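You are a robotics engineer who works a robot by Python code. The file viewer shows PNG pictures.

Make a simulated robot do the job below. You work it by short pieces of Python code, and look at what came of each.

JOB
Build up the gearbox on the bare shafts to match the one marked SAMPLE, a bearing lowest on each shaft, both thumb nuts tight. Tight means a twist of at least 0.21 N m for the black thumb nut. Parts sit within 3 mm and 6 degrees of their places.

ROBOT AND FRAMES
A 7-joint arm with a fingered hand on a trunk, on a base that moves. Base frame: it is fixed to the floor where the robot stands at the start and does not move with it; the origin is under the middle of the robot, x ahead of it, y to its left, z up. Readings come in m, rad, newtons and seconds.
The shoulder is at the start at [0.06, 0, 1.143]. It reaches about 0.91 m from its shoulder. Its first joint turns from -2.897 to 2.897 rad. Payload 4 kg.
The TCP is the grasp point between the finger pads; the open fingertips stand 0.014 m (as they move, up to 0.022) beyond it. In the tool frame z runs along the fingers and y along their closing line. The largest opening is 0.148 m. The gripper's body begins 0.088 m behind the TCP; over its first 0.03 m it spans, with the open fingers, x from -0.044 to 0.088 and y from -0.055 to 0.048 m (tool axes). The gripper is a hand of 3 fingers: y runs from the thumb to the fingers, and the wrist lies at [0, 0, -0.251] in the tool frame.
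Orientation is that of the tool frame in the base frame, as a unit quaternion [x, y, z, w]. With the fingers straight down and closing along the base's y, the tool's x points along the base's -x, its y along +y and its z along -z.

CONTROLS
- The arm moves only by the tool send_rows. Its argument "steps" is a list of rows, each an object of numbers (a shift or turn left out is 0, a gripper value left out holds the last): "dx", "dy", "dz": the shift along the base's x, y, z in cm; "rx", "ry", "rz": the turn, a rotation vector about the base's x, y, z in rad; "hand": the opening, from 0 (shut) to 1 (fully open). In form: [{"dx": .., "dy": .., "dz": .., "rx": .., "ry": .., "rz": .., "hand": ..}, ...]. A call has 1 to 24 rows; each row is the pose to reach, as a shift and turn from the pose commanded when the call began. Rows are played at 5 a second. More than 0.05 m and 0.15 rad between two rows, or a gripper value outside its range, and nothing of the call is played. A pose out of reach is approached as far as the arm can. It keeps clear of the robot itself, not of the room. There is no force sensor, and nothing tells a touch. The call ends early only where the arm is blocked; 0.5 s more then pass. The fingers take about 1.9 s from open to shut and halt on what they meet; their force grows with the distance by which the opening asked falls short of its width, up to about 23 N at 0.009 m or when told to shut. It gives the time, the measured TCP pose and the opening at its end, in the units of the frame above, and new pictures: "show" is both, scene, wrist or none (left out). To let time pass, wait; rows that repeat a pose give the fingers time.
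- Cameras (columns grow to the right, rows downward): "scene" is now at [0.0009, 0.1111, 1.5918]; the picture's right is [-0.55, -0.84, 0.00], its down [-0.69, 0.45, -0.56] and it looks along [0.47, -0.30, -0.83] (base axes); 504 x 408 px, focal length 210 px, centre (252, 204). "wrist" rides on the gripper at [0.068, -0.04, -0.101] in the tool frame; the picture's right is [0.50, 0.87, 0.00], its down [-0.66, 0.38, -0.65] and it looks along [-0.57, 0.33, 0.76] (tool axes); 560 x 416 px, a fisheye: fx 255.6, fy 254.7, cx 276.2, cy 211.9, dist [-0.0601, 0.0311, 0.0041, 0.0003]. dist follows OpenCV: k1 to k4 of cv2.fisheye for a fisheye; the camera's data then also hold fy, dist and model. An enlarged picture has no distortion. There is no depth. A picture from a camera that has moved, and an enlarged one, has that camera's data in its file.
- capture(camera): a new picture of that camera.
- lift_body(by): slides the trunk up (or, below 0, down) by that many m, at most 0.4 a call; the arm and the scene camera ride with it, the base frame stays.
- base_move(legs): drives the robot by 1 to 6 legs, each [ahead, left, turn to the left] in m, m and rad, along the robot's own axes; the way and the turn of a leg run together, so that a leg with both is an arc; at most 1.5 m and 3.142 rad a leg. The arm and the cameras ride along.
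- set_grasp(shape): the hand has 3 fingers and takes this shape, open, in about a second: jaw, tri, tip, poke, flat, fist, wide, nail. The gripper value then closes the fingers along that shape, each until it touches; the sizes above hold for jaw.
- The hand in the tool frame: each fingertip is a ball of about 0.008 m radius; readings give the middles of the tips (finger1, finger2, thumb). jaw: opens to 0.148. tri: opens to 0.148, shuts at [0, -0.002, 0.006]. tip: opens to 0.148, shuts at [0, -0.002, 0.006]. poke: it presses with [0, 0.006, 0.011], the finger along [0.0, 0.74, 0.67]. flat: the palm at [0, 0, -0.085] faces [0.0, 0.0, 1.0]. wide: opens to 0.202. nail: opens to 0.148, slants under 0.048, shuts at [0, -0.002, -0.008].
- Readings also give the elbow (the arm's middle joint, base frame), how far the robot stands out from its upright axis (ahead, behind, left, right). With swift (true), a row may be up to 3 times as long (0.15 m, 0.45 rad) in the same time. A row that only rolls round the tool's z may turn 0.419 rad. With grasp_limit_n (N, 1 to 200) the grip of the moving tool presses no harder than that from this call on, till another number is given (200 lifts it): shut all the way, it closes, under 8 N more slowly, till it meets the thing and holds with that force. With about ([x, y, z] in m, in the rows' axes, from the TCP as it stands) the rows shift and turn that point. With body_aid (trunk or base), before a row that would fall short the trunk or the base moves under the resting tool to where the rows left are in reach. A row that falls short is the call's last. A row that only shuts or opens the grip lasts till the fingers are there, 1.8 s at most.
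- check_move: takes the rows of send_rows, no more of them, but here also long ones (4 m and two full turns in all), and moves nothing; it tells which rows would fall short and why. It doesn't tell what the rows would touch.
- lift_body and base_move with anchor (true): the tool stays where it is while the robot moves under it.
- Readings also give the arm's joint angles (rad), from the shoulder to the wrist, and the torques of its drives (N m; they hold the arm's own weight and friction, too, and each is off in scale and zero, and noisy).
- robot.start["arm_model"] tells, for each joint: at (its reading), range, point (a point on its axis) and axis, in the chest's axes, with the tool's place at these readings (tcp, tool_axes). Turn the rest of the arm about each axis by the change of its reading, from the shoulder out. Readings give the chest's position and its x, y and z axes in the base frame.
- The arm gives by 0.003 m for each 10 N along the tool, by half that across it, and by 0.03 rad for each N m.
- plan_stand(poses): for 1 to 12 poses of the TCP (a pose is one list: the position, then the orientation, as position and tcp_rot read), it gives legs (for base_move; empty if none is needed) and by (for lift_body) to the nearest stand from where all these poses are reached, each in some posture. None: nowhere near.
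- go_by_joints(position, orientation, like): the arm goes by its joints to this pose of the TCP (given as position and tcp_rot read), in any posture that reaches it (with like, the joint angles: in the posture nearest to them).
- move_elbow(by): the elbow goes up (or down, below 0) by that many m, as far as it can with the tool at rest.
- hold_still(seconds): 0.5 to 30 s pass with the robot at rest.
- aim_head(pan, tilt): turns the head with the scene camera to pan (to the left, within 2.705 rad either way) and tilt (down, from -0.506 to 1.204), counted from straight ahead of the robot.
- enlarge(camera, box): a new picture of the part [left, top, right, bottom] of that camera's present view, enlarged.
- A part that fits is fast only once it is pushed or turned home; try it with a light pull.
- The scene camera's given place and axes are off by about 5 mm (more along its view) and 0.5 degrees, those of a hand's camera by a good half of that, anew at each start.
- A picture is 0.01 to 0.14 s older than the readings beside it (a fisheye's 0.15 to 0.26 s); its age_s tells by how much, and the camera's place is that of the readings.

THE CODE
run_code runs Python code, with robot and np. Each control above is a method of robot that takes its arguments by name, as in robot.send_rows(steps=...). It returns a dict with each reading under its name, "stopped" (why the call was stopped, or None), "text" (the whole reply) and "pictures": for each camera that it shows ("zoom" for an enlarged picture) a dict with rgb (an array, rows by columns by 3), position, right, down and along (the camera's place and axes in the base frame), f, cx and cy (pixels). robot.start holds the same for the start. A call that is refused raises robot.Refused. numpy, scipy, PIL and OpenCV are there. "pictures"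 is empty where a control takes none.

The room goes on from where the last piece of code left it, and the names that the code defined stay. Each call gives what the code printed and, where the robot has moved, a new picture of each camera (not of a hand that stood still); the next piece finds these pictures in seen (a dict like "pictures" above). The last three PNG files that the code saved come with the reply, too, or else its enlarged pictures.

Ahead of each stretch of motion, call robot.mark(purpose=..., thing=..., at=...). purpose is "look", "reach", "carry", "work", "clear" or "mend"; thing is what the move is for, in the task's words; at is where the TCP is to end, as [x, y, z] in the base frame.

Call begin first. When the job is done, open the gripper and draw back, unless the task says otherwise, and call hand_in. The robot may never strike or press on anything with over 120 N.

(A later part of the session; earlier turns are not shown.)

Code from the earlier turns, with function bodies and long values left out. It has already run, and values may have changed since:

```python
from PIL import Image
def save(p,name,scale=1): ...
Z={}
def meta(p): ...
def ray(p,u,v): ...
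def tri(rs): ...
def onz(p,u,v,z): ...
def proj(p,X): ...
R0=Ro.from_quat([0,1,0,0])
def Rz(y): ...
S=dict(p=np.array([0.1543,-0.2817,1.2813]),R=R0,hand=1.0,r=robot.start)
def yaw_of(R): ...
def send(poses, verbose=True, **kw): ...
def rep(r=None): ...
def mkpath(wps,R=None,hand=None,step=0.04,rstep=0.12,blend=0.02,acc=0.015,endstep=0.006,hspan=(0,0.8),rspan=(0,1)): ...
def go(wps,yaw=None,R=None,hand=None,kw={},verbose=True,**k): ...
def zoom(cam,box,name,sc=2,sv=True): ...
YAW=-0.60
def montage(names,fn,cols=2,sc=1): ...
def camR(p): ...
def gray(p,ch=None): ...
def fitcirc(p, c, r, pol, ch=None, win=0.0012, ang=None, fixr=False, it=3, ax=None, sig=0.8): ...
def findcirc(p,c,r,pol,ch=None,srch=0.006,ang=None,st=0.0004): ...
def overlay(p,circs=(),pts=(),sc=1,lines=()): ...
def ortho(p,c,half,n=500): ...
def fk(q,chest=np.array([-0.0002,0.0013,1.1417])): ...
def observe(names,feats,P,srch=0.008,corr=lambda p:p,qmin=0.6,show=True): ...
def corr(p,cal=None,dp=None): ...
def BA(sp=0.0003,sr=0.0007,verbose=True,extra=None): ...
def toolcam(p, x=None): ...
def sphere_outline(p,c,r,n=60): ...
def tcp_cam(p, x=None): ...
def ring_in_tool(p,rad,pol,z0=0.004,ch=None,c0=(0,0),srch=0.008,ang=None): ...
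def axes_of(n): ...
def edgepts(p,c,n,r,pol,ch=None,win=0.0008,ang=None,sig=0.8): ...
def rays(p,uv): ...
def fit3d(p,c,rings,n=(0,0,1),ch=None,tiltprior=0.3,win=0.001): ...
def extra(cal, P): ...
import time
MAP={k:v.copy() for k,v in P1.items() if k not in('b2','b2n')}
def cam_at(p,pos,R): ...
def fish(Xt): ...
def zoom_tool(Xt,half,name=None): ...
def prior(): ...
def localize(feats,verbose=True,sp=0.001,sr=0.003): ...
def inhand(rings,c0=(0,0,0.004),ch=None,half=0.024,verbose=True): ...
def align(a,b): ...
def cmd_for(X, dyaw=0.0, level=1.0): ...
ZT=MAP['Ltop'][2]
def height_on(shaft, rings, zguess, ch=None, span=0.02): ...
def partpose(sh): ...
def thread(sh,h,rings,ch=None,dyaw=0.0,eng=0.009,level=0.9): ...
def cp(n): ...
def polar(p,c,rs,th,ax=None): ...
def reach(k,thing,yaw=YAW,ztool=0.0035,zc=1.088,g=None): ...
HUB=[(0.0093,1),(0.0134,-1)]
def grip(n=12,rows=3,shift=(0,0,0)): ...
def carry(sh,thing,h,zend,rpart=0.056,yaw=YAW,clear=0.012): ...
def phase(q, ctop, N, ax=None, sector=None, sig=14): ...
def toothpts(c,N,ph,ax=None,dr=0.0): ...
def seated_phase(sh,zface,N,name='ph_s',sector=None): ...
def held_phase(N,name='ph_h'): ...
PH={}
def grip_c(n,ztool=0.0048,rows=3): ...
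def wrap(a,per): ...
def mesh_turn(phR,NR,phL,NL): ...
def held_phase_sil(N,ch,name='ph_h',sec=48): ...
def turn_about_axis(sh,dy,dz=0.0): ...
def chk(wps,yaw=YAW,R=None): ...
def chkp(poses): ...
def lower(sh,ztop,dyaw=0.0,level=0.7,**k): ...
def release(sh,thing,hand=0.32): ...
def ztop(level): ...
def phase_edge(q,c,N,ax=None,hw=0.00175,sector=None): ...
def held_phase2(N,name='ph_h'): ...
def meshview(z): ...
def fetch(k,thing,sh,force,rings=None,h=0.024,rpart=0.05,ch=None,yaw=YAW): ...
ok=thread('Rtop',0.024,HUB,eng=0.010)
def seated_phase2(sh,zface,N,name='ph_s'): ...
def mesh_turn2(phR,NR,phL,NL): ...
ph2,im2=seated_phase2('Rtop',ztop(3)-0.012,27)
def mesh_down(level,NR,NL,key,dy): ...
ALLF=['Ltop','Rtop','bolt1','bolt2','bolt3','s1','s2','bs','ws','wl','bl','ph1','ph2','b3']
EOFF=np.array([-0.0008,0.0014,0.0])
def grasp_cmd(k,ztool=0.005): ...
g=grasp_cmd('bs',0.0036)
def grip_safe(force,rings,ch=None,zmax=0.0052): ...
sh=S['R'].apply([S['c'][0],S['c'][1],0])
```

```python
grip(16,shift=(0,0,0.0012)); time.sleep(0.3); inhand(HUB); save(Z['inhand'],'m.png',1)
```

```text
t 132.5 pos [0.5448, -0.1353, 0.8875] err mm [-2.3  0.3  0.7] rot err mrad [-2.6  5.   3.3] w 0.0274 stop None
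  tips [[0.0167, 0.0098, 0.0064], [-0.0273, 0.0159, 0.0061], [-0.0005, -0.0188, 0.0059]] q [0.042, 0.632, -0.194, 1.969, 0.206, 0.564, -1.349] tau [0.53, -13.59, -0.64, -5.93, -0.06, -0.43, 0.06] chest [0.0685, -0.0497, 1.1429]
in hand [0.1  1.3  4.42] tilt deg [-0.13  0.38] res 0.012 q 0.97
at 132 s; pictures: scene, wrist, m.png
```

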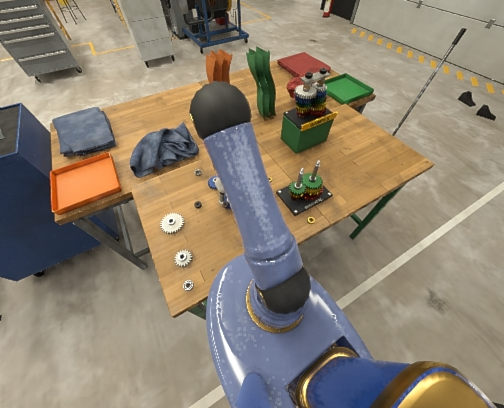

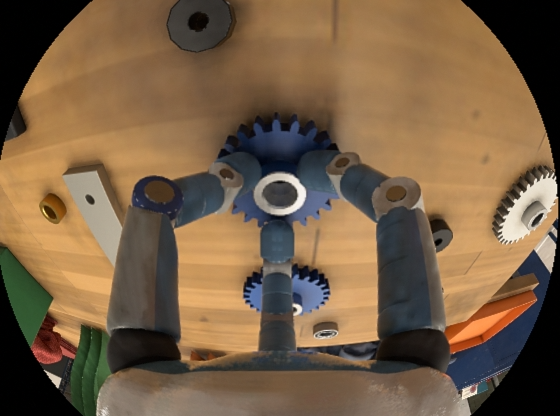

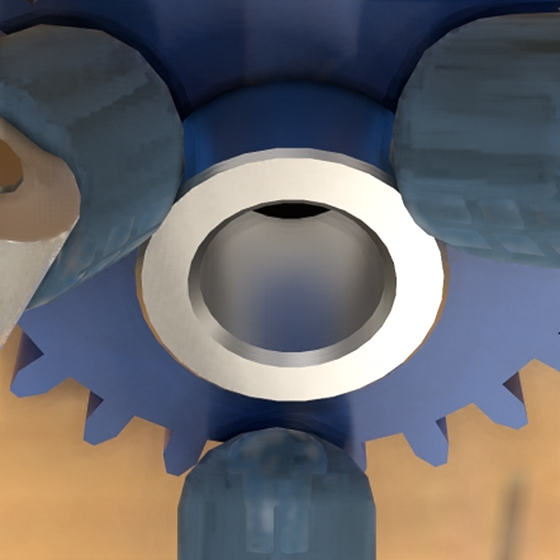

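```python
send([(S['p']+[0,0,0.0011],S['R'],0.0)]*3); time.sleep(0.3); inhand(HUB); save(Z['inhand'],'m.png',1)
```

```text
t 134.0 pos [0.5462, -0.1345, 0.8882] err mm [-0.9  1.1  0.3] rot err mrad [-6.5  6.2  5.2] w 0.0255 stop None
  tips [[0.0131, 0.0073, 0.0037], [-0.02, 0.012, 0.0032], [0.0005, -0.0155, 0.0041]] q [0.04, 0.63, -0.195, 1.967, 0.204, 0.565, -1.347] tau [0.55, -15.62, -0.58, -6.1, -0.04, -0.04, 0.05] chest [0.069, -0.0498, 1.1428]
in hand [-4.17  2.38  3.82] tilt deg [1.05 0.47] res 0.012 q 0.98
at 134 s; pictures: scene, wrist, m.png
```

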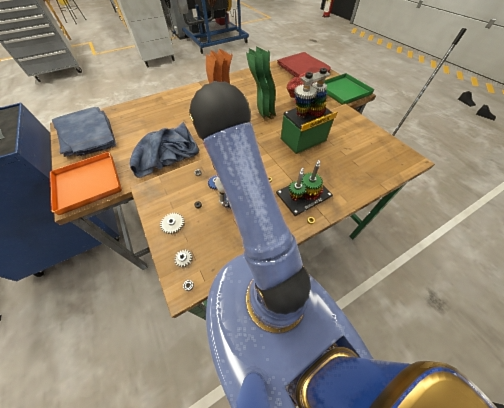

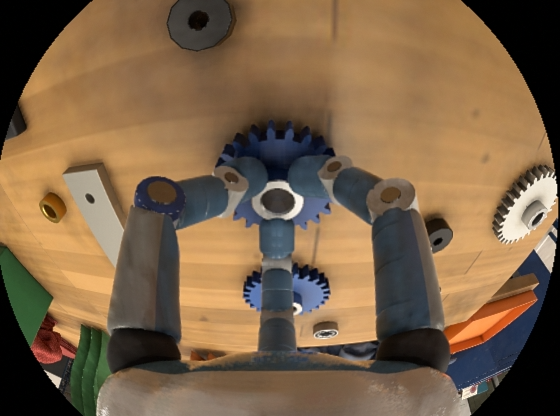

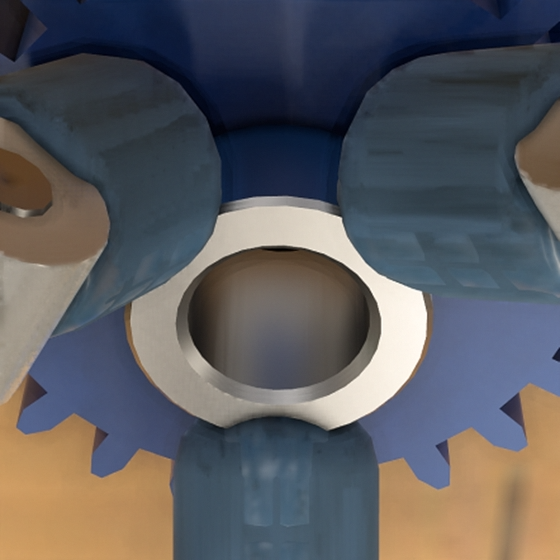

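```python
robot.mark(purpose='carry',thing='small blue gear',at=[*MAP['Rtop'][:2],0.986])
c0=S['c'].copy()
go([S['p']+[0,0,0.016]],step=0.008,acc=0.003,endstep=0.004); time.sleep(0.6); inhand(HUB,c0=c0)
if S['r']['gripper_width']>0.018 and S['c'][2]<c0[2]+0.0007:
    MAP.pop('bs',None)
    carry('Rtop','small blue gear',0.024,0.986,rpart=0.04)
    localize(ALLF); inhand(HUB,c0=S['c']); partpose('Rtop'); ph,im1=held_phase2(23); montage([im1,'inhand'],'m.png')
```

```text
t 135.8 pos [0.5457, -0.1361, 0.9033] err mm [-1.4 -0.5 -0.6] rot err mrad [-6.5  6.2  5.2] w 0.0251 stop None
  tips [[0.0131, 0.0073, 0.0037], [-0.02, 0.012, 0.0032], [0.0005, -0.0155, 0.0041]] q [0.033, 0.593, -0.204, 1.969, 0.192, 0.6, -1.339] tau [0.3, -16.03, -0.67, -6.37, -0.09, -0.06, 0.06] chest [0.069, -0.0498, 1.1428]
in hand [-4.15  2.13  3.61] tilt deg [0.93 0.66] res 0.01 q 0.99
t 139.2 pos [0.4047, -0.4415, 1.0911] err mm [-1.3 -0.9  0.3] rot err mrad [-2.6  5.   7.1] w 0.0251 stop None
  tips [[0.0127, 0.006, 0.0049], [-0.0208, 0.0112, 0.0036], [0.0005, -0.0155, 0.0041]] q [0.618, 0.442, -0.456, 1.573, 0.199, 1.175, -2.089] tau [0.0, -15.55, -1.45, -8.25, -0.15, -0.17, 0.08] chest [0.0688, -0.0499, 1.143]
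Ltop 0.05; bolt1 0.01; bolt2 0.12; bl 0.05; 
 actual-cmd mm [-0.63  1.09  1.58] mrad [-2.7  4.3  4.5] sd [0.2  0.18 0.26 0.89 0.92 0.74]
in hand [-4.2   1.98  3.63] tilt deg [0.17 0.99] res 0.008 q 0.99
part top - axis mm [ 4.75 -1.04] z 1.0887 tilt [-0.17 -0.76]
held 23 edge phase deg -5.61 (85.9, -75.6)
at 139 s; pictures: scene, wrist, m.png
```

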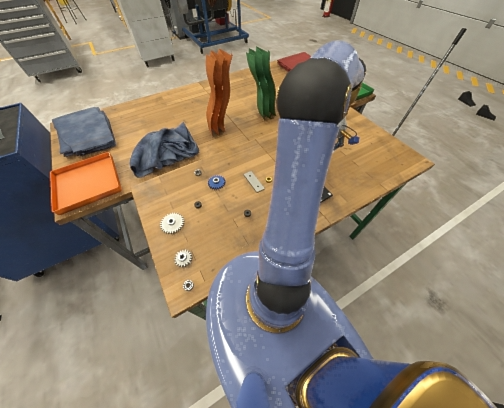

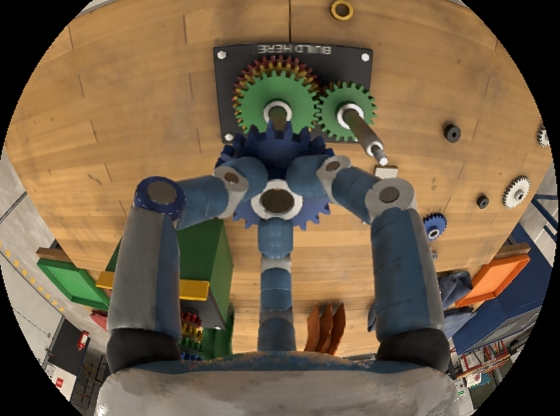

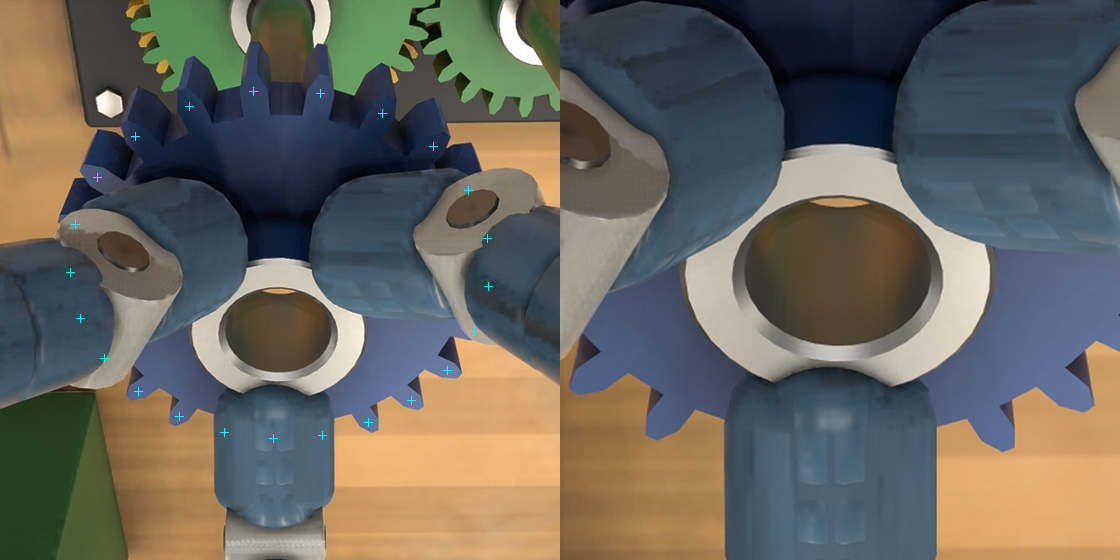

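```python
ok=thread('Rtop',0.024,HUB,eng=0.010); assert ok
lower('Rtop',ztop(4)+0.002)
release('Rtop','small blue gear')
print(height_on('Rtop',HUB,ztop(4)),ztop(4))
PH['bs'],im2=seated_phase2('Rtop',ztop(4)-0.012,23); im2.save('m.png')
```

```text
part top - axis mm [ 4.75 -1.04] z 1.0887 tilt [-0.17 -0.76]
t 140.9 pos [0.4007, -0.4396, 1.0449] err mm [-0.5 -0.1  0. ] rot err mrad [-3.9  0.1  7.2] w 0.0252 stop None
  tips [[0.0127, 0.006, 0.0049], [-0.0202, 0.0108, 0.0026], [-0.0007, -0.0153, 0.0045]] q [0.625, 0.471, -0.438, 1.676, 0.213, 1.031, -2.105] tau [0.41, -15.57, -1.42, -7.82, -0.06, -0.14, 0.04] chest [0.0689, -0.05, 1.143]
Rtop 0.05; bolt1 0.14; bolt2 1.42; bolt3 3.26; 
 actual-cmd mm [-0.37  1.44  0.89] mrad [-8.5 -0.1 -4.4] sd [0.35 0.12 0.4  1.44 1.87 3.43]
in hand [-3.77  1.64  3.64] tilt deg [-2.12  1.54] res 0.01 q 0.99
part top - axis mm [-0.29  0.25] z 1.0421 tilt [-2.47  1.1 ]
threaded False
Traceback (most recent call last):
  File "code70", line 1, in <module>
    ok=thread('Rtop',0.024,HUB,eng=0.010); assert ok
                                                  ^^
AssertionError
at 141 s; pictures: scene, wrist, 584_zoom.png, 585_zoom.png, 586_zoom.png
```

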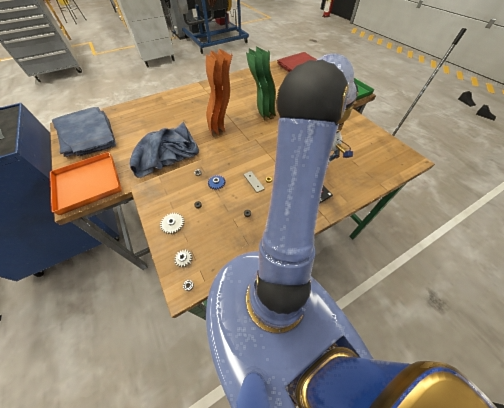

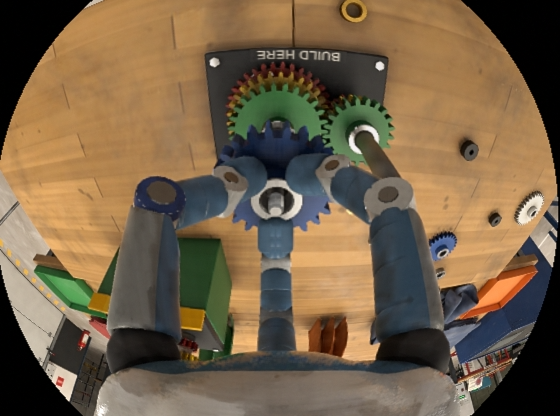

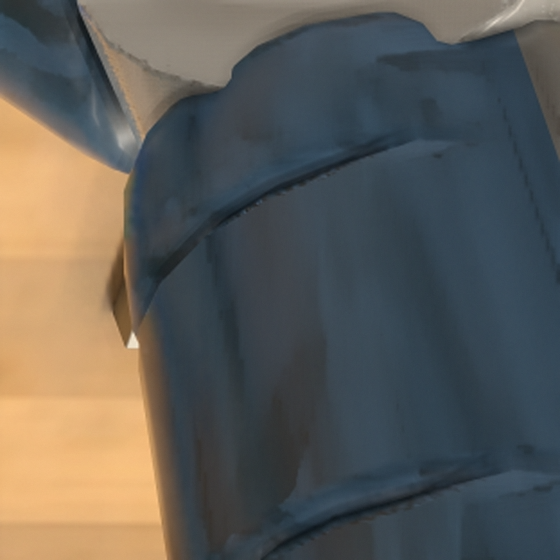

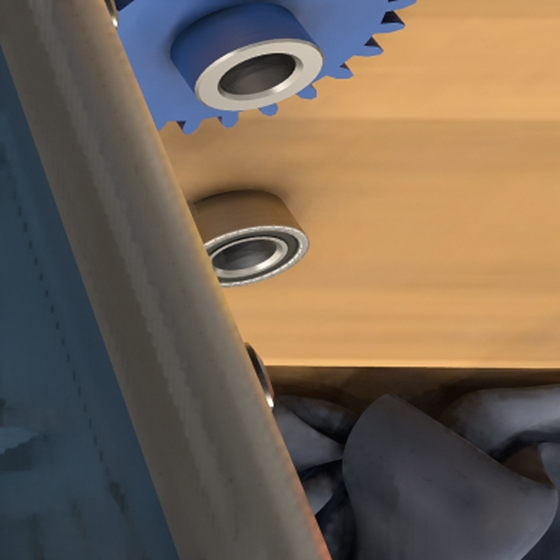

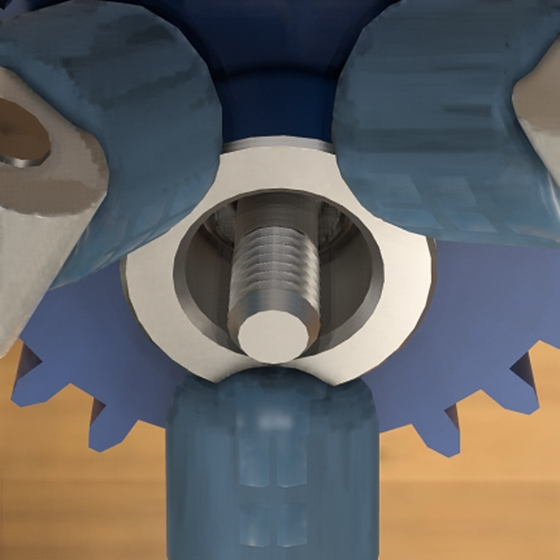

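```python
ALLF=['Ltop','Rtop','bolt1','bolt2','s1','s2','ws','wl','bl','ph1','ph2','b3']
localize(ALLF); c,n=partpose('Rtop')
pc,Rc=cmd_for([*MAP['Rtop'][:2],c[2]-0.004],level=0.7); pc2,_=cmd_for([*MAP['Rtop'][:2],ztop(4)+0.002],level=0.7)
go([pc,pc2],R=Rc,blend=0.001,step=0.012,endstep=0.003,acc=0.004,rspan=(0,0.1))
time.sleep(0.3); localize(ALLF); inhand(HUB,c0=S['c']); partpose('Rtop')
release('Rtop','small blue gear')
print(height_on('Rtop',HUB,ztop(4)),ztop(4))
PH['bs'],im2=seated_phase2('Rtop',ztop(4)-0.012,23); im2.save('m.png')
```

```text
Rtop 0.03; bolt1 0.06; bolt2 0.12; b3 0.13; 
 actual-cmd mm [-0.65  1.46  1.14] mrad [-5.4  0.8  3.7] sd [0.2  0.12 0.25 0.9  0.95 0.65]
part top - axis mm [-0.56  0.31] z 1.0424 tilt [-2.42  0.91]
t 142.6 pos [0.4005, -0.4392, 0.9852] err mm [-1.4  0.7 -0.2] rot err mrad [-7.5  1.8  5. ] w 0.0251 stop None
  tips [[0.0127, 0.006, 0.0049], [-0.0211, 0.0096, 0.0039], [-0.0007, -0.0153, 0.0045]] q [0.642, 0.574, -0.407, 1.716, 0.234, 0.916, -2.114] tau [0.81, -16.22, -2.06, -6.49, -0.41, 0.16, 0.08] chest [0.0691, -0.0501, 1.143]
bolt1 0.03; bolt2 0.06; s2 0.06; 
 actual-cmd mm [-0.88  1.07  1.35] mrad [-2.7  0.9  3.6] sd [0.23 0.39 0.29 2.71 1.7  0.89]
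in hand [-3.95  1.69  3.73] tilt deg [-2.38  1.61] res 0.008 q 0.98
part top - axis mm [-0.06 -0.44] z 0.9829 tilt [-0.98  0.21]
t 144.1 pos [0.4005, -0.4395, 0.9857] err mm [-1.4  0.4  0.3] rot err mrad [-6.2 -0.7  5. ] w 0.0491 stop None
  tips [[0.0271, 0.0151, 0.0061], [-0.0321, 0.018, 0.0061], [0.0005, -0.0306, 0.0059]] q [0.644, 0.572, -0.407, 1.716, 0.236, 0.915, -2.114] tau [0.55, -14.29, -1.12, -6.08, 0.01, -0.04, 0.01] chest [0.0686, -0.0498, 1.143]
bolt1 0.05; bolt2 0.09; s2 0.06; 
 actual-cmd mm [-1.02  0.94 -0.88] mrad [-3.6  0.   3.3] sd [0.23 0.39 0.29 2.73 1.73 0.89]
(np.float64(0.9793999999999979), np.float64(10.991970599367821)) 0.9808
Rtop 23 edge phase deg -5.22 (129.6, -92.4) centre shift [-0.3 -0.6  0. ]
at 144 s; pictures: scene, wrist, m.png
```

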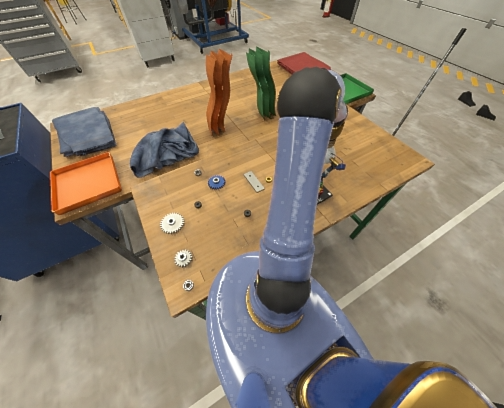

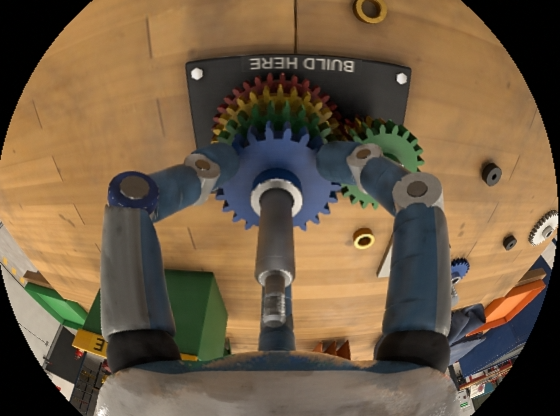

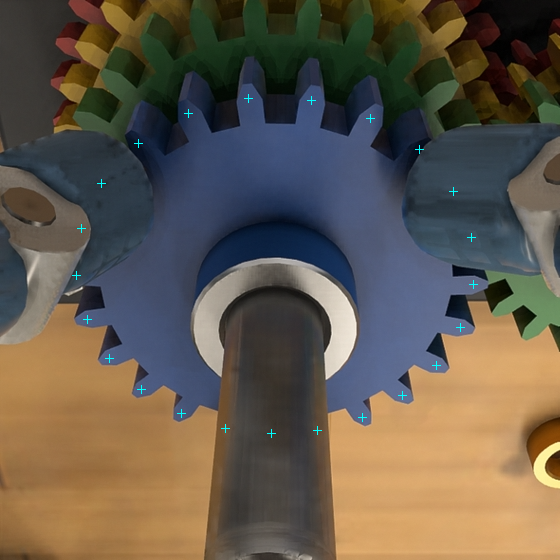

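```python
def grasp_cmd(k,ztool=0.005): return MAP[k]+[0,0,ztool]-np.array([-0.0015,0.0018,0.0019])
reach('bl','big blue gear',ztool=0.005); inhand(HUB); save(Z['inhand'],'m.png',1)
```

```text
t 147.9 pos [0.673, -0.1343, 0.8865] err mm [-1.5  1.2  0.8] rot err mrad [-3.8  1.2 -1.1] w 0.047 stop None
  tips [[0.0271, 0.0151, 0.0061], [-0.0264, 0.0156, 0.0061], [0.0004, -0.032, 0.0059]] q [0.0, 0.906, -0.241, 1.403, 0.244, 0.862, -1.283] tau [-0.02, -16.96, -0.53, -5.24, 0.07, 0.09, 0.03] chest [0.0686, -0.0498, 1.1422]
in hand [ 0.19 -1.64  8.03] tilt deg [-0.1   0.36] res 0.01 q 1.0
at 148 s; pictures: scene, wrist, m.png
```

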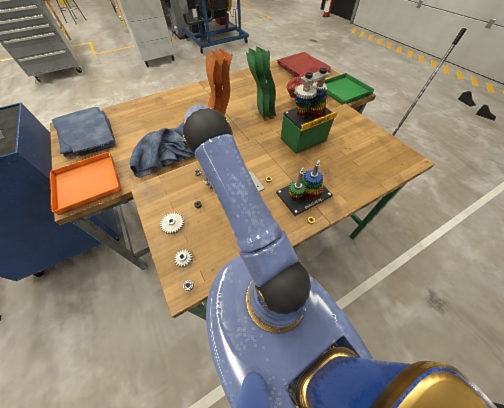

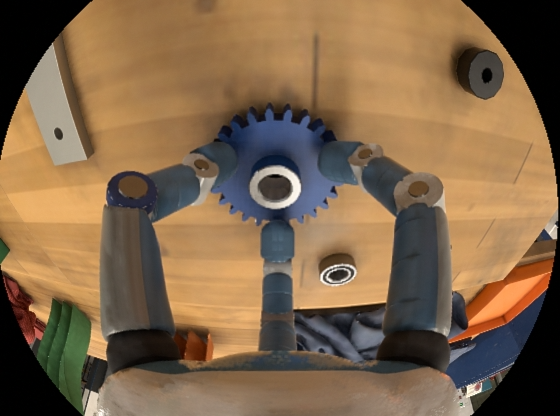

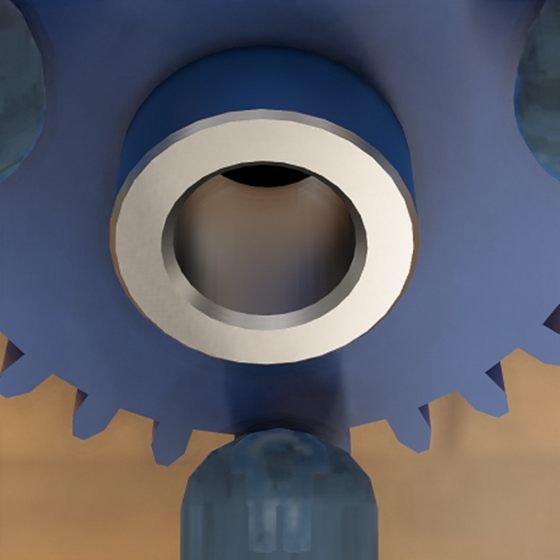

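```python
def settle_and_grip(force,rings,ch=None,zt=0.0050,rmax=0.0245,zmax=0.0054):
    for i in range(2):
        dz=S['c'][2]-zt
        if dz<=0.0007: break
        sh=S['R'].apply([S['c'][0],S['c'][1],0])*(np.linalg.norm(S['c'][:2])>0.0012)
        send([(S['p']+sh-[0,0,dz],S['R'],None)],verbose=False); time.sleep(0.4); inhand(rings,ch=ch)
    up=0.0012 if S['c'][2]<zt-0.0003 else 0.0
    if up: 
        P=S['p']+[0,0,up]; send([(P,S['R'],None)]+[(P,S['R'],0.0)]*4,grasp_limit_n=force)
    else: grip(force)
    time.sleep(0.3); inhand(rings,ch=ch)
    t=np.array(S['r']['fingertips']); rr=np.linalg.norm(t[:,:2]-S['c'][:2],axis=1); print('tip radii',(rr*1e3).round(1))
    return S['c'][2]<zmax and rr.max()<rmax
ok=settle_and_grip(16,HUB); print(ok); save(Z['inhand'],'m.png',1)
```

```text
in hand [ 0.32 -1.58  4.07] tilt deg [0.15 0.17] res 0.01 q 1.0
t 149.7 pos [0.6715, -0.1384, 0.8865] err mm [-1.9 -1.7  2.7] rot err mrad [-6.9 -2.   3.3] w 0.0226 stop None
  tips [[0.0181, 0.0115, 0.0056], [-0.0184, 0.0103, 0.0062], [-0.0006, -0.0176, 0.0064]] q [0.002, 0.904, -0.243, 1.408, 0.241, 0.857, -1.285] tau [-1.17, -13.81, 0.56, -4.69, 0.46, 0.05, 0.1] chest [0.0682, -0.0499, 1.1421]
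in hand [1.06 0.88 3.79] tilt deg [0.24 0.32] res 0.01 q 1.0
tip radii [20.1 21.6 18.6]
True
at 150 s; pictures: scene, wrist, m.png
```

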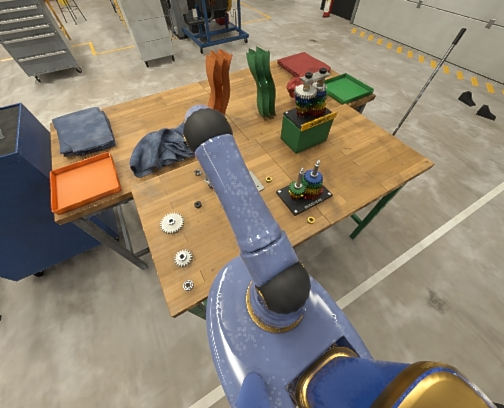

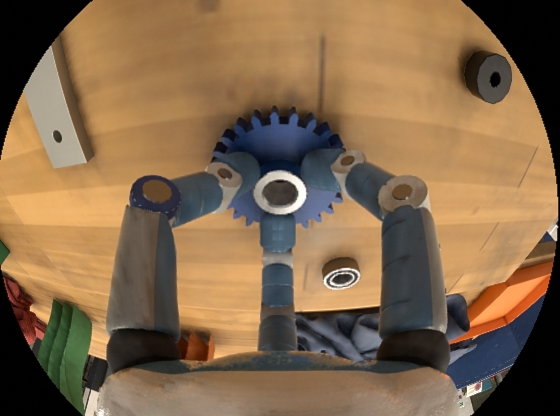

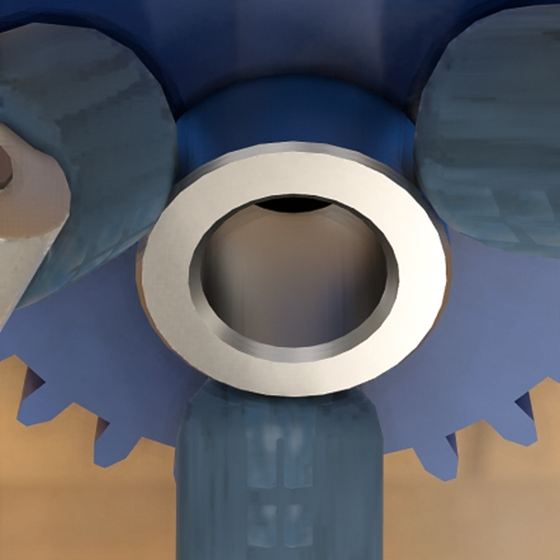

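```python
def carry(sh,thing,h,zend,rpart=0.056,yaw=YAW,clear=0.012):
    X=MAP[sh]; robot.mark(purpose='carry',thing=thing,at=[X[0],X[1],zend])
    p=S['p'].copy(); R=Rz(yaw)*R0
    hv=np.array([X[0],X[1],ZT+h+0.005+clear])-EOFF-R.apply([S['c'][0],S['c'][1],0]); zc=hv[2]+0.008
    d=hv[:2]-p[:2]; L=np.linalg.norm(d); u=d/L; s=0.0
    while s<L and min(np.linalg.norm(p[:2]+u*s-MAP[t][:2]) for t in('Ltop','Rtop'))>max(rpart,0.06)+0.045: s+=0.005
    s0=dict(S); pre=[(p+[0,0,dz],S['R'],None) for dz in (0.002,0.006)]; S['p']=pre[-1][0]
    w=[[p[0],p[1],0.95],[*(p[:2]+u*s),zc+0.004],[hv[0],hv[1],zc+0.004],hv+[0,0,0.0006]]
    ps=pre+mkpath(w,R=R,blend=0.010,endstep=0.003,acc=0.011,step=0.043,rspan=(0.1,0.8))+[(hv,R,None)]; S['p']=s0['p']
    for i in range(0,len(ps),24): r=send(ps[i:i+24])
    return r
MAP.pop('bl',None)
carry('Ltop','big blue gear',0.024,0.986,rpart=0.042)
assert S['r']['gripper_width']>0.015
localize(ALLF); inhand(HUB,c0=S['c']); partpose('Ltop')
ph,im1=held_phase2(25); ph2,im2=seated_phase2('Rtop',ztop(4)-0.012,23); PH['bs']=ph2
print(height_on('Rtop',HUB,ztop(4)),ztop(4))
dy=mesh_turn2(ph2,23,ph,25); print('turn',np.degrees(dy))
montage([im1,im2],'m.png',sc=1.2)
```

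```text
t 153.3 pos [0.4097, -0.3694, 1.092] err mm [-0.6  0.6  1.2] rot err mrad [-1.9  0.6  0.8] w 0.0225 stop None
  tips [[0.0171, 0.0103, 0.005], [-0.0163, 0.0096, 0.0048], [0.0008, -0.0162, 0.0057]] q [0.469, 0.279, -0.454, 1.792, 0.134, 1.098, -1.941] tau [-0.1, -13.07, -0.76, -8.29, -0.13, -0.13, 0.07] chest [0.0689, -0.05, 1.1426]
Rtop 0.02; bolt1 0.12; bolt2 0.07; ph2 0.16; 
 actual-cmd mm [-0.75  1.47  1.34] mrad [-2.3  0.4 -0.5] sd [0.23 0.27 0.28 1.29 1.02 0.9 ]
in hand [2.01 1.85 3.61] tilt deg [ 0.1  -0.34] res 0.008 q 0.99
part top - axis mm [-0.19  1.4 ] z 1.0885 tilt [0.29 0.36]
held 25 edge phase deg -3.96 (132.6, -94.1)
Rtop 23 edge phase deg -5.22 (181.2, -107.7) centre shift [0. 0. 0.]
(np.float64(0.9807999999999978), np.float64(16.96667148098085)) 0.9808
turn 2.7413104871886134
at 153 s; pictures: scene, wrist, m.png
```

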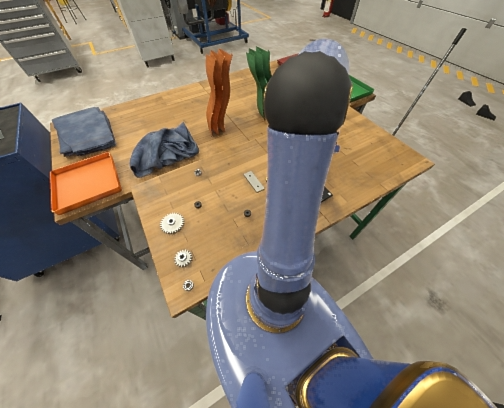

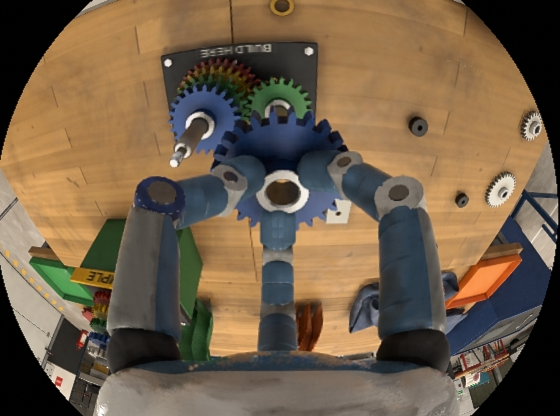

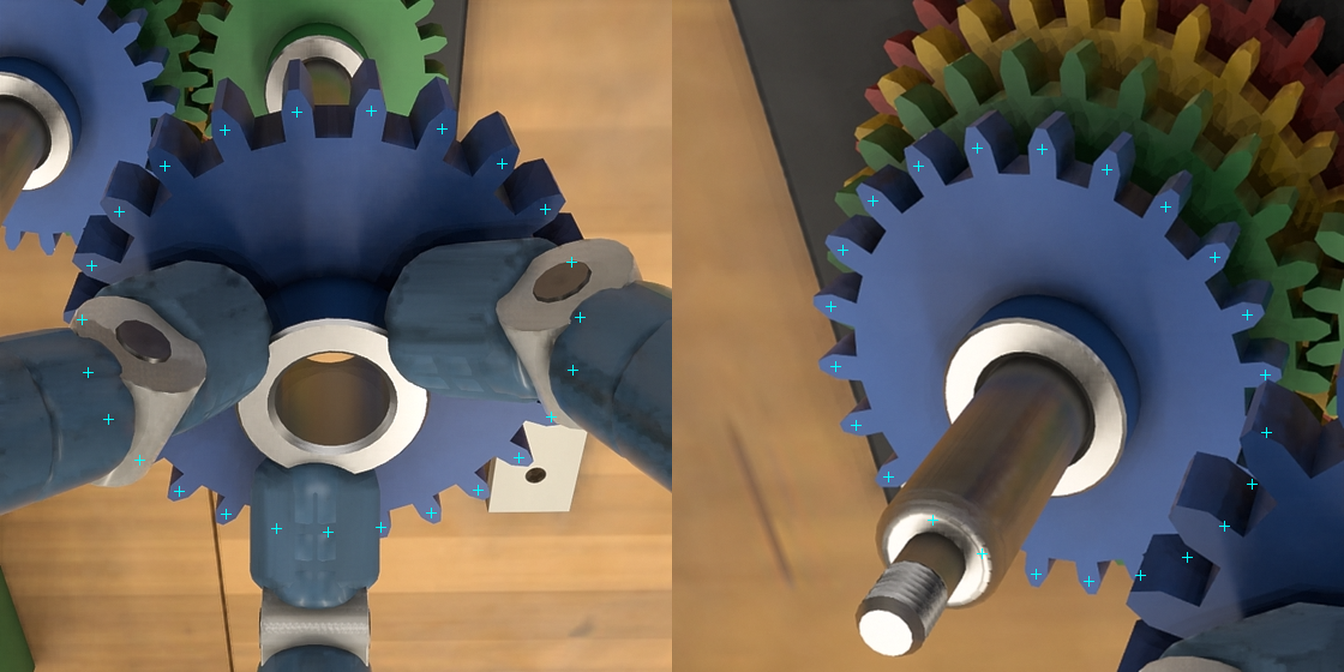

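```python
dy=mesh_down(4,23,25,'bs',dy)
```

```text
part top - axis mm [-0.19  1.4 ] z 1.0885 tilt [0.29 0.36]
t 155.0 pos [0.4095, -0.3715, 1.0447] err mm [-1.1 -0.1 -0.4] rot err mrad [-0.7  0.9  1.1] w 0.0226 stop None
  tips [[0.0181, 0.0095, 0.0049], [-0.0156, 0.01, 0.0055], [0.0008, -0.0162, 0.0057]] q [0.504, 0.346, -0.426, 1.857, 0.176, 0.977, -2.026] tau [0.33, -13.73, -1.06, -7.83, -0.08, -0.12, 0.06] chest [0.0689, -0.05, 1.1426]
Ltop 0.02; bolt1 0.13; bolt2 0.08; ph2 0.09; 
 actual-cmd mm [-0.74  1.1   0.92] mrad [-1.6  1.6 -2.2] sd [0.18 0.11 0.22 0.8  0.88 0.83]
in hand [2.32 2.08 3.55] tilt deg [-0.47 -0.58] res 0.012 q 0.98
part top - axis mm [-0.14 -0.01] z 1.0425 tilt [-0.26  0.49]
threaded True
held 25 edge phase deg -0.12 (136.1, -92.2)
turn -1.0986895128114025
t 156.4 pos [0.4103, -0.3707, 0.9991] err mm [-0.4  0.7 -0.3] rot err mrad [-8.   0.3  5.7] w 0.0226 stop None
  tips [[0.0181, 0.0095, 0.0049], [-0.0156, 0.01, 0.0055], [0.0008, -0.0162, 0.0057]] q [0.492, 0.426, -0.443, 1.911, 0.241, 0.859, -2.066] tau [0.49, -14.31, -1.09, -7.25, 0.01, -0.05, 0.02] chest [0.069, -0.05, 1.1426]
Ltop 0.05; bolt1 0.11; bolt2 0.24; ph1 0.05; ph2 0.07; 
 actual-cmd mm [-0.59  1.69  1.27] mrad [-6.6 -0.6  3. ] sd [0.17 0.08 0.14 0.72 0.85 0.68]
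in hand [2.12 1.94 3.79] tilt deg [-0.32 -0.31] res 0.008 q 0.97
part top - axis mm [0.24 0.34] z 0.9969 tilt [-0.22  0.14]
held 25 edge phase deg -1.32 (133.0, -95.4)
Rtop 23 edge phase deg -4.83 (126.3, -83.3) centre shift [-0.3  0.3  0. ]
turn -0.2586895128113529 0.1013104871886247
at 156 s; pictures: scene, wrist, m.png
```

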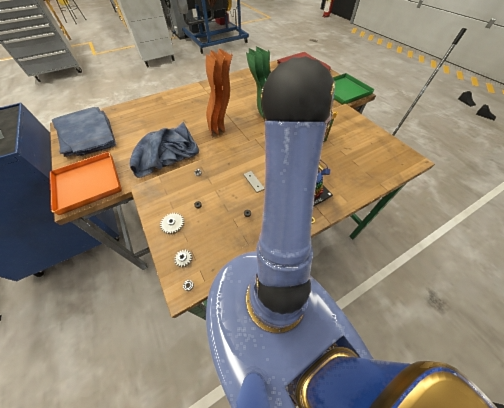

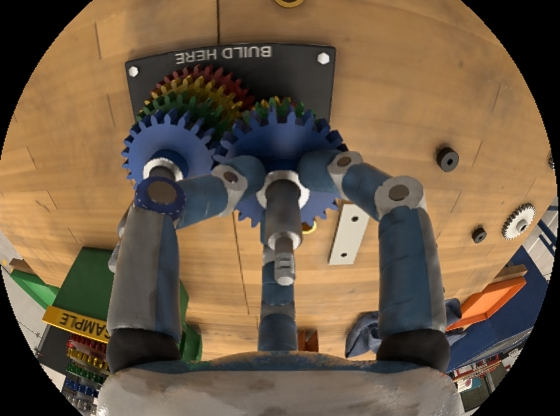

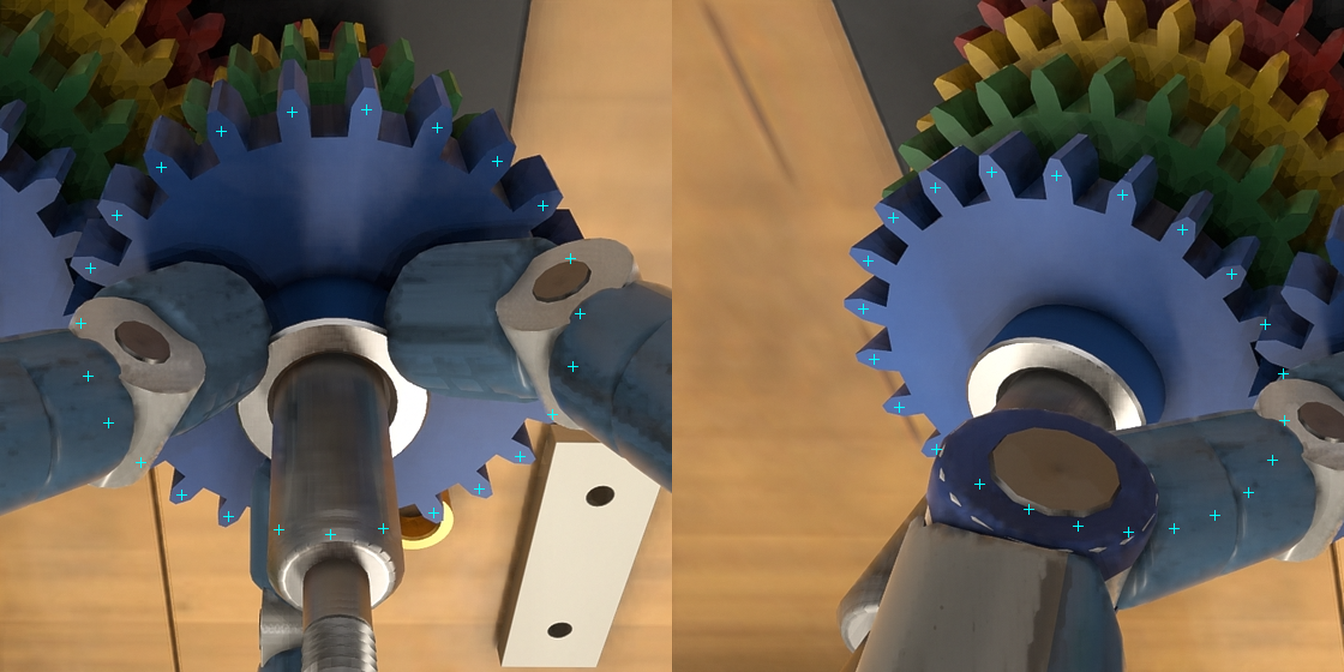

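```python
go([S['p']-[0,0,0.013]],step=0.005,acc=0.002,endstep=0.002)
release('Ltop','big blue gear')
h=height_on('Ltop',HUB,ztop(4)); print(h,ztop(4)); assert abs(h[0]-ztop(4))<0.002
meshview(ztop(4)-0.012); imA=Image.open('m.png').resize((560,560))
def reach(k,thing,yaw=YAW,ztool=0.005,zc=1.088,g=None,hand=None):
    g=grasp_cmd(k,ztool) if g is None else g; p=S['p'].copy(); R=Rz(yaw)*R0
    robot.mark(purpose='reach',thing=thing,at=g.tolist())
    d=g[:2]-p[:2]; L=np.linalg.norm(d); u=d/L; s=0.0
    while s<L-0.01 and min(np.linalg.norm(p[:2]+u*s-MAP[t][:2]) for t in('Ltop','Rtop'))<0.105: s+=0.005
    w=[[p[0],p[1],max(zc+0.008,p[2]+0.02)],[*(p[:2]+u*s),zc+0.008],[g[0],g[1],0.96],g+[0,0,0.0005]]
    ps=mkpath(w,R=R,blend=0.012,endstep=0.002,acc=0.012,step=0.045,rspan=(0.25,0.85),hand=hand,hspan=(0.15,0.151))+[(g,R,None)]
    for i in range(0,len(ps),24): r=send(ps[i:i+24])
    return r
def grasp_cmd(k,ztool=0.005): return MAP[k]+[0,0,ztool]-np.array([-0.0015,0.0018,0.001])
g=grasp_cmd('ws'); print(chk([[0.41,-0.37,1.096],[0.415,-0.26,1.096],[g[0],g[1],0.96],g]))
reach('ws','small white gear'); inhand(HUB); montage([imA,'inhand'],'m.png')
```

```text
t 157.5 pos [0.409, -0.3716, 0.9858] err mm [-1.7 -0.2 -0.6] rot err mrad [-8.   0.3  5.7] w 0.0226 stop None
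  tips [[0.0181, 0.0095, 0.0049], [-0.0147, 0.0106, 0.0048], [0.0008, -0.0162, 0.0057]] q [0.504, 0.449, -0.431, 1.923, 0.255, 0.826, -2.079] tau [0.37, -14.22, -1.21, -7.14, -0.01, -0.13, 0.02] chest [0.0689, -0.05, 1.1426]
t 159.0 pos [0.4088, -0.3714, 0.9858] err mm [-1.9 -0.  -0.6] rot err mrad [-8.6 -1.6  5.7] w 0.048 stop None
  tips [[0.0284, 0.016, 0.0065], [-0.0263, 0.0167, 0.0067], [0.0, -0.031, 0.0058]] q [0.504, 0.449, -0.431, 1.923, 0.257, 0.826, -2.079] tau [0.31, -12.71, -1.12, -6.39, -0.05, -0.07, 0.05] chest [0.0687, -0.0498, 1.1426]
bolt1 0.03; bolt2 0.05; s2 0.14; ph1 0.08; ph2 0.12; 
 actual-cmd mm [-0.77  0.46 -0.65] mrad [-2.6  0.6  3.6] sd [0.22 0.33 0.23 2.32 1.74 0.67]
(np.float64(0.978999999999998), np.float64(10.868821691455171)) 0.9808
every row is in reach | 
t 163.3 pos [0.4249, 0.1295, 0.8877] err mm [-1.7  1.6  1.1] rot err mrad [0.6 1.9 5.2] w 0.0481 stop None
  tips [[0.0284, 0.016, 0.0065], [-0.0263, 0.0167, 0.0067], [0.0, -0.031, 0.0058]] q [-0.445, 0.489, 0.11, 2.264, -0.133, 0.398, -0.311] tau [0.31, -12.04, 0.35, -4.46, -0.05, -0.13, 0.04] chest [0.0687, -0.0497, 1.1426]
in hand [-0.31 -1.9   4.86] tilt deg [-0.06  0.11] res 0.01 q 1.0
at 163 s; pictures: scene, wrist, m.png
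```

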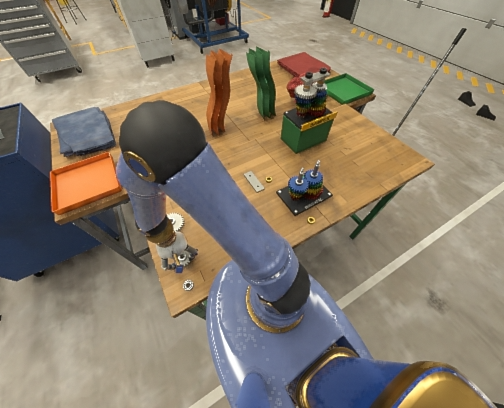

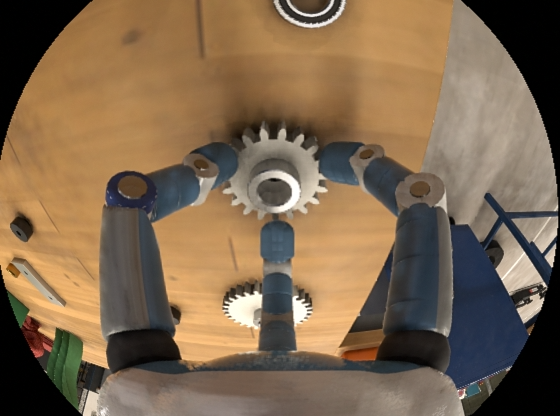

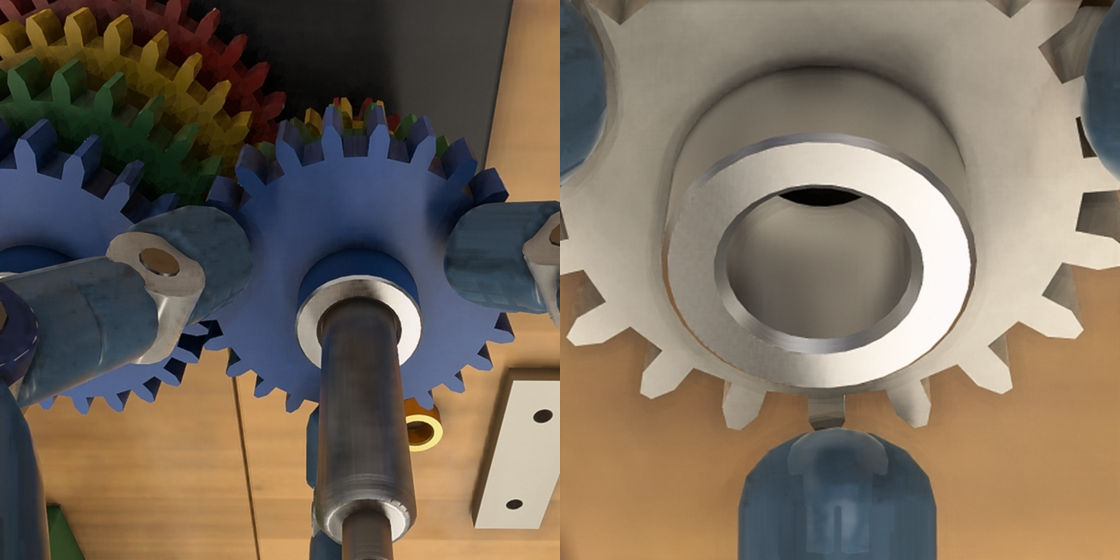

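```python
def close_check(force,rings,ch=None,up=0.0006,rmax=0.0245,zmax=0.0056):
    sh=S['R'].apply([S['c'][0],S['c'][1],0])*(np.linalg.norm(S['c'][:2])>0.0012)
    P=S['p']+sh+[0,0,up]; send([(P,S['R'],None)]+[(P,S['R'],0.0)]*4,grasp_limit_n=force)
    inhand(rings,ch=ch)
    t=np.array(S['r']['fingertips']); rr=np.linalg.norm(t[:,:2]-S['c'][:2],axis=1); print('tip radii',(rr*1e3).round(1))
    return S['c'][2]<zmax and rr.max()<rmax
ok=close_check(15,HUB); print(ok)
if ok:
    MAP.pop('ws',None)
    carry('Rtop','small white gear',0.024,1.01,rpart=0.035)
    assert S['r']['gripper_width']>0.015
    localize(ALLF); inhand(HUB,c0=S['c']); partpose('Rtop')
save(Z['inhand'],'m.png',1)
```

```text
t 165.6 pos [0.4247, 0.1261, 0.8867] err mm [-1.1 -0.  -0.5] rot err mrad [-3.2  3.1  3.3] w 0.0232 stop None
  tips [[0.0154, 0.0086, 0.0047], [-0.0172, 0.0106, 0.0062], [-0.0004, -0.0177, 0.0046]] q [-0.44, 0.483, 0.11, 2.271, -0.134, 0.394, -0.312] tau [0.15, -12.12, 0.63, -4.66, -0.03, -0.12, 0.03] chest [0.0688, -0.0497, 1.1426]
in hand [0.56 0.42 4.55] tilt deg [-0.    0.15] res 0.009 q 0.98
tip radii [16.9 20.5 18.1]
True
t 170.2 pos [0.4052, -0.4417, 1.0908] err mm [-1.  -0.5 -0. ] rot err mrad [-3.8  1.2  5.2] w 0.023 stop None
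  tips [[0.015, 0.0088, 0.0054], [-0.0167, 0.0088, 0.0061], [-0.0004, -0.0177, 0.0046]] q [0.602, 0.449, -0.48, 1.567, 0.215, 1.178, -2.1] tau [-0.1, -15.07, -1.59, -7.93, -0.13, -0.14, 0.11] chest [0.0688, -0.0499, 1.1425]
Ltop 0.04; bolt1 0.03; bolt2 0.09; 
 actual-cmd mm [-0.39  1.17  0.83] mrad [-2.5  3.8  3.2] sd [0.37 0.31 0.41 1.48 1.76 1.51]
in hand [-0.73  0.31  4.57] tilt deg [2.63 0.09] res 0.008 q 0.98
part top - axis mm [ 1.4  -1.05] z 1.0871 tilt [ 2.34 -1.41]
at 170 s; pictures: scene, wrist, m.png
```

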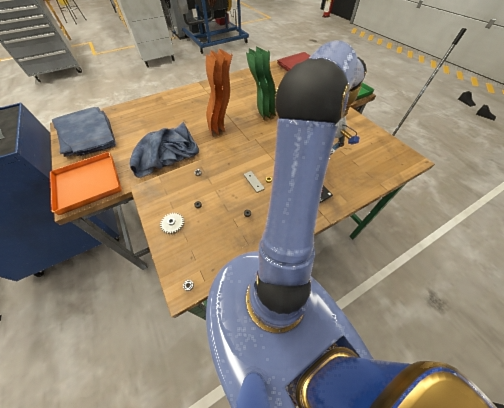

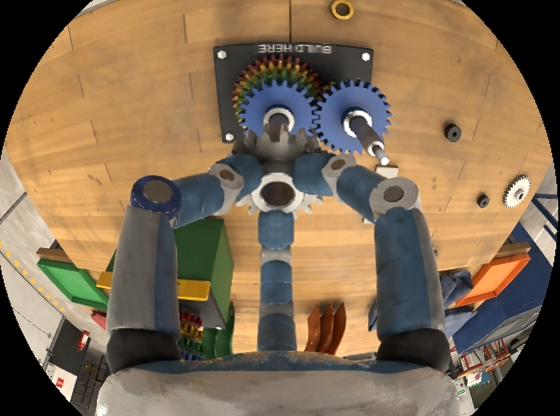

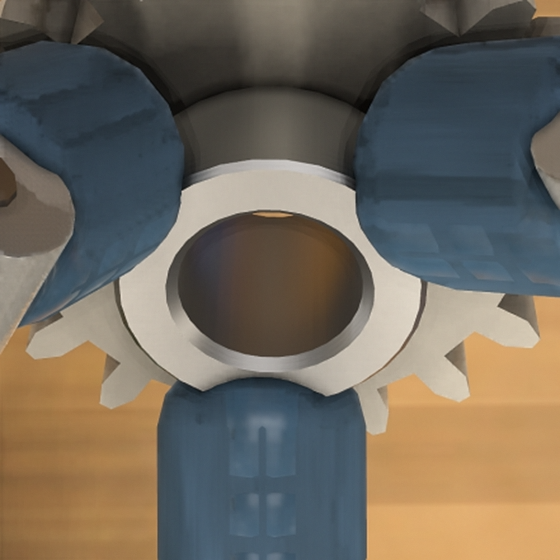

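```python
print('L blue',height_on('Ltop',HUB,ztop(4)),ztop(4))
ok=thread('Rtop',0.024,HUB,eng=0.010); assert ok
lower('Rtop',ztop(5)+0.003)
release('Rtop','small white gear')
h=height_on('Rtop',HUB,ztop(5)); print(h,ztop(5)); assert abs(h[0]-ztop(5))<0.002
reach('wl','big white gear'); inhand(HUB); save(Z['inhand'],'m.png',1)
```

```text
L blue (np.float64(0.9803999999999978), np.float64(17.74617313168593)) 0.9808
part top - axis mm [ 1.4  -1.05] z 1.0871 tilt [ 2.34 -1.41]
t 172.1 pos [0.4046, -0.4402, 1.0471] err mm [-0.  -0.1  0.6] rot err mrad [-5.   3.3  5.3] w 0.0231 stop None
  tips [[0.0148, 0.0085, 0.0049], [-0.0167, 0.0088, 0.0061], [-0.0005, -0.0174, 0.0052]] q [0.616, 0.456, -0.456, 1.698, 0.251, 1.002, -2.136] tau [0.94, -13.74, -1.42, -6.68, -0.21, 0.15, 0.03] chest [0.069, -0.05, 1.1425]
Rtop 0.02; bolt1 0.02; bolt2 0.05; 
 actual-cmd mm [-0.51  1.44  0.23] mrad [-5.8  2.5  3.7] sd [0.35 0.12 0.39 0.99 1.97 1.42]
in hand [-0.89  0.54  4.52] tilt deg [ 2.23 -0.32] res 0.01 q 0.98
part top - axis mm [0.14 0.34] z 1.0423 tilt [0.06 0.62]
threaded True
t 173.4 pos [0.4029, -0.441, 1.0131] err mm [-1.6 -0.5  1.1] rot err mrad [-4.1 -2.7  5.5] w 0.023 stop None
  tips [[0.0148, 0.0085, 0.0049], [-0.0172, 0.0101, 0.006], [-0.0005, -0.0174, 0.0052]] q [0.644, 0.508, -0.429, 1.731, 0.286, 0.927, -2.166] tau [0.29, -15.39, -1.52, -7.21, -0.08, -0.12, 0.06] chest [0.0688, -0.0499, 1.1425]
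t 174.7 pos [0.4041, -0.4407, 1.0129] err mm [-0.4 -0.2  0.9] rot err mrad [-3.5 -0.8  5.5] w 0.0485 stop None
  tips [[0.0265, 0.0153, 0.0058], [-0.0267, 0.0163, 0.0062], [0.0001, -0.0308, 0.0049]] q [0.642, 0.506, -0.429, 1.73, 0.286, 0.927, -2.166] tau [0.4, -14.04, -1.26, -6.94, -0.05, -0.12, 0.04] chest [0.0687, -0.0498, 1.1425]
Rtop 0.03; bolt1 0.05; bolt2 0.14; s2 0.16; ph2 0.29; 
 actual-cmd mm [-0.74  1.02  0.82] mrad [-4.8 -2.1  2.9] sd [0.19 0.09 0.16 0.78 0.94 0.71]
(np.float64(1.0049999999999977), np.float64(15.390848843298889)) 1.0048
t 179.1 pos [0.5842, 0.1093, 0.8869] err mm [-0.8  0.9  0.3] rot err mrad [-6.3 -0.1  1.4] w 0.0489 stop None
  tips [[0.0274, 0.0149, 0.0046], [-0.0267, 0.0163, 0.0062], [0.0004, -0.0318, 0.005]] q [-0.394, 0.733, -0.077, 1.738, 0.073, 0.674, -0.689] tau [0.72, -16.61, -0.1, -5.52, -0.01, -0.09, 0.02] chest [0.0688, -0.0496, 1.1424]
in hand [ 1.01 -1.68  5.12] tilt deg [0.31 0.22] res 0.01 q 1.0
at 179 s; pictures: scene, wrist, m.png
```

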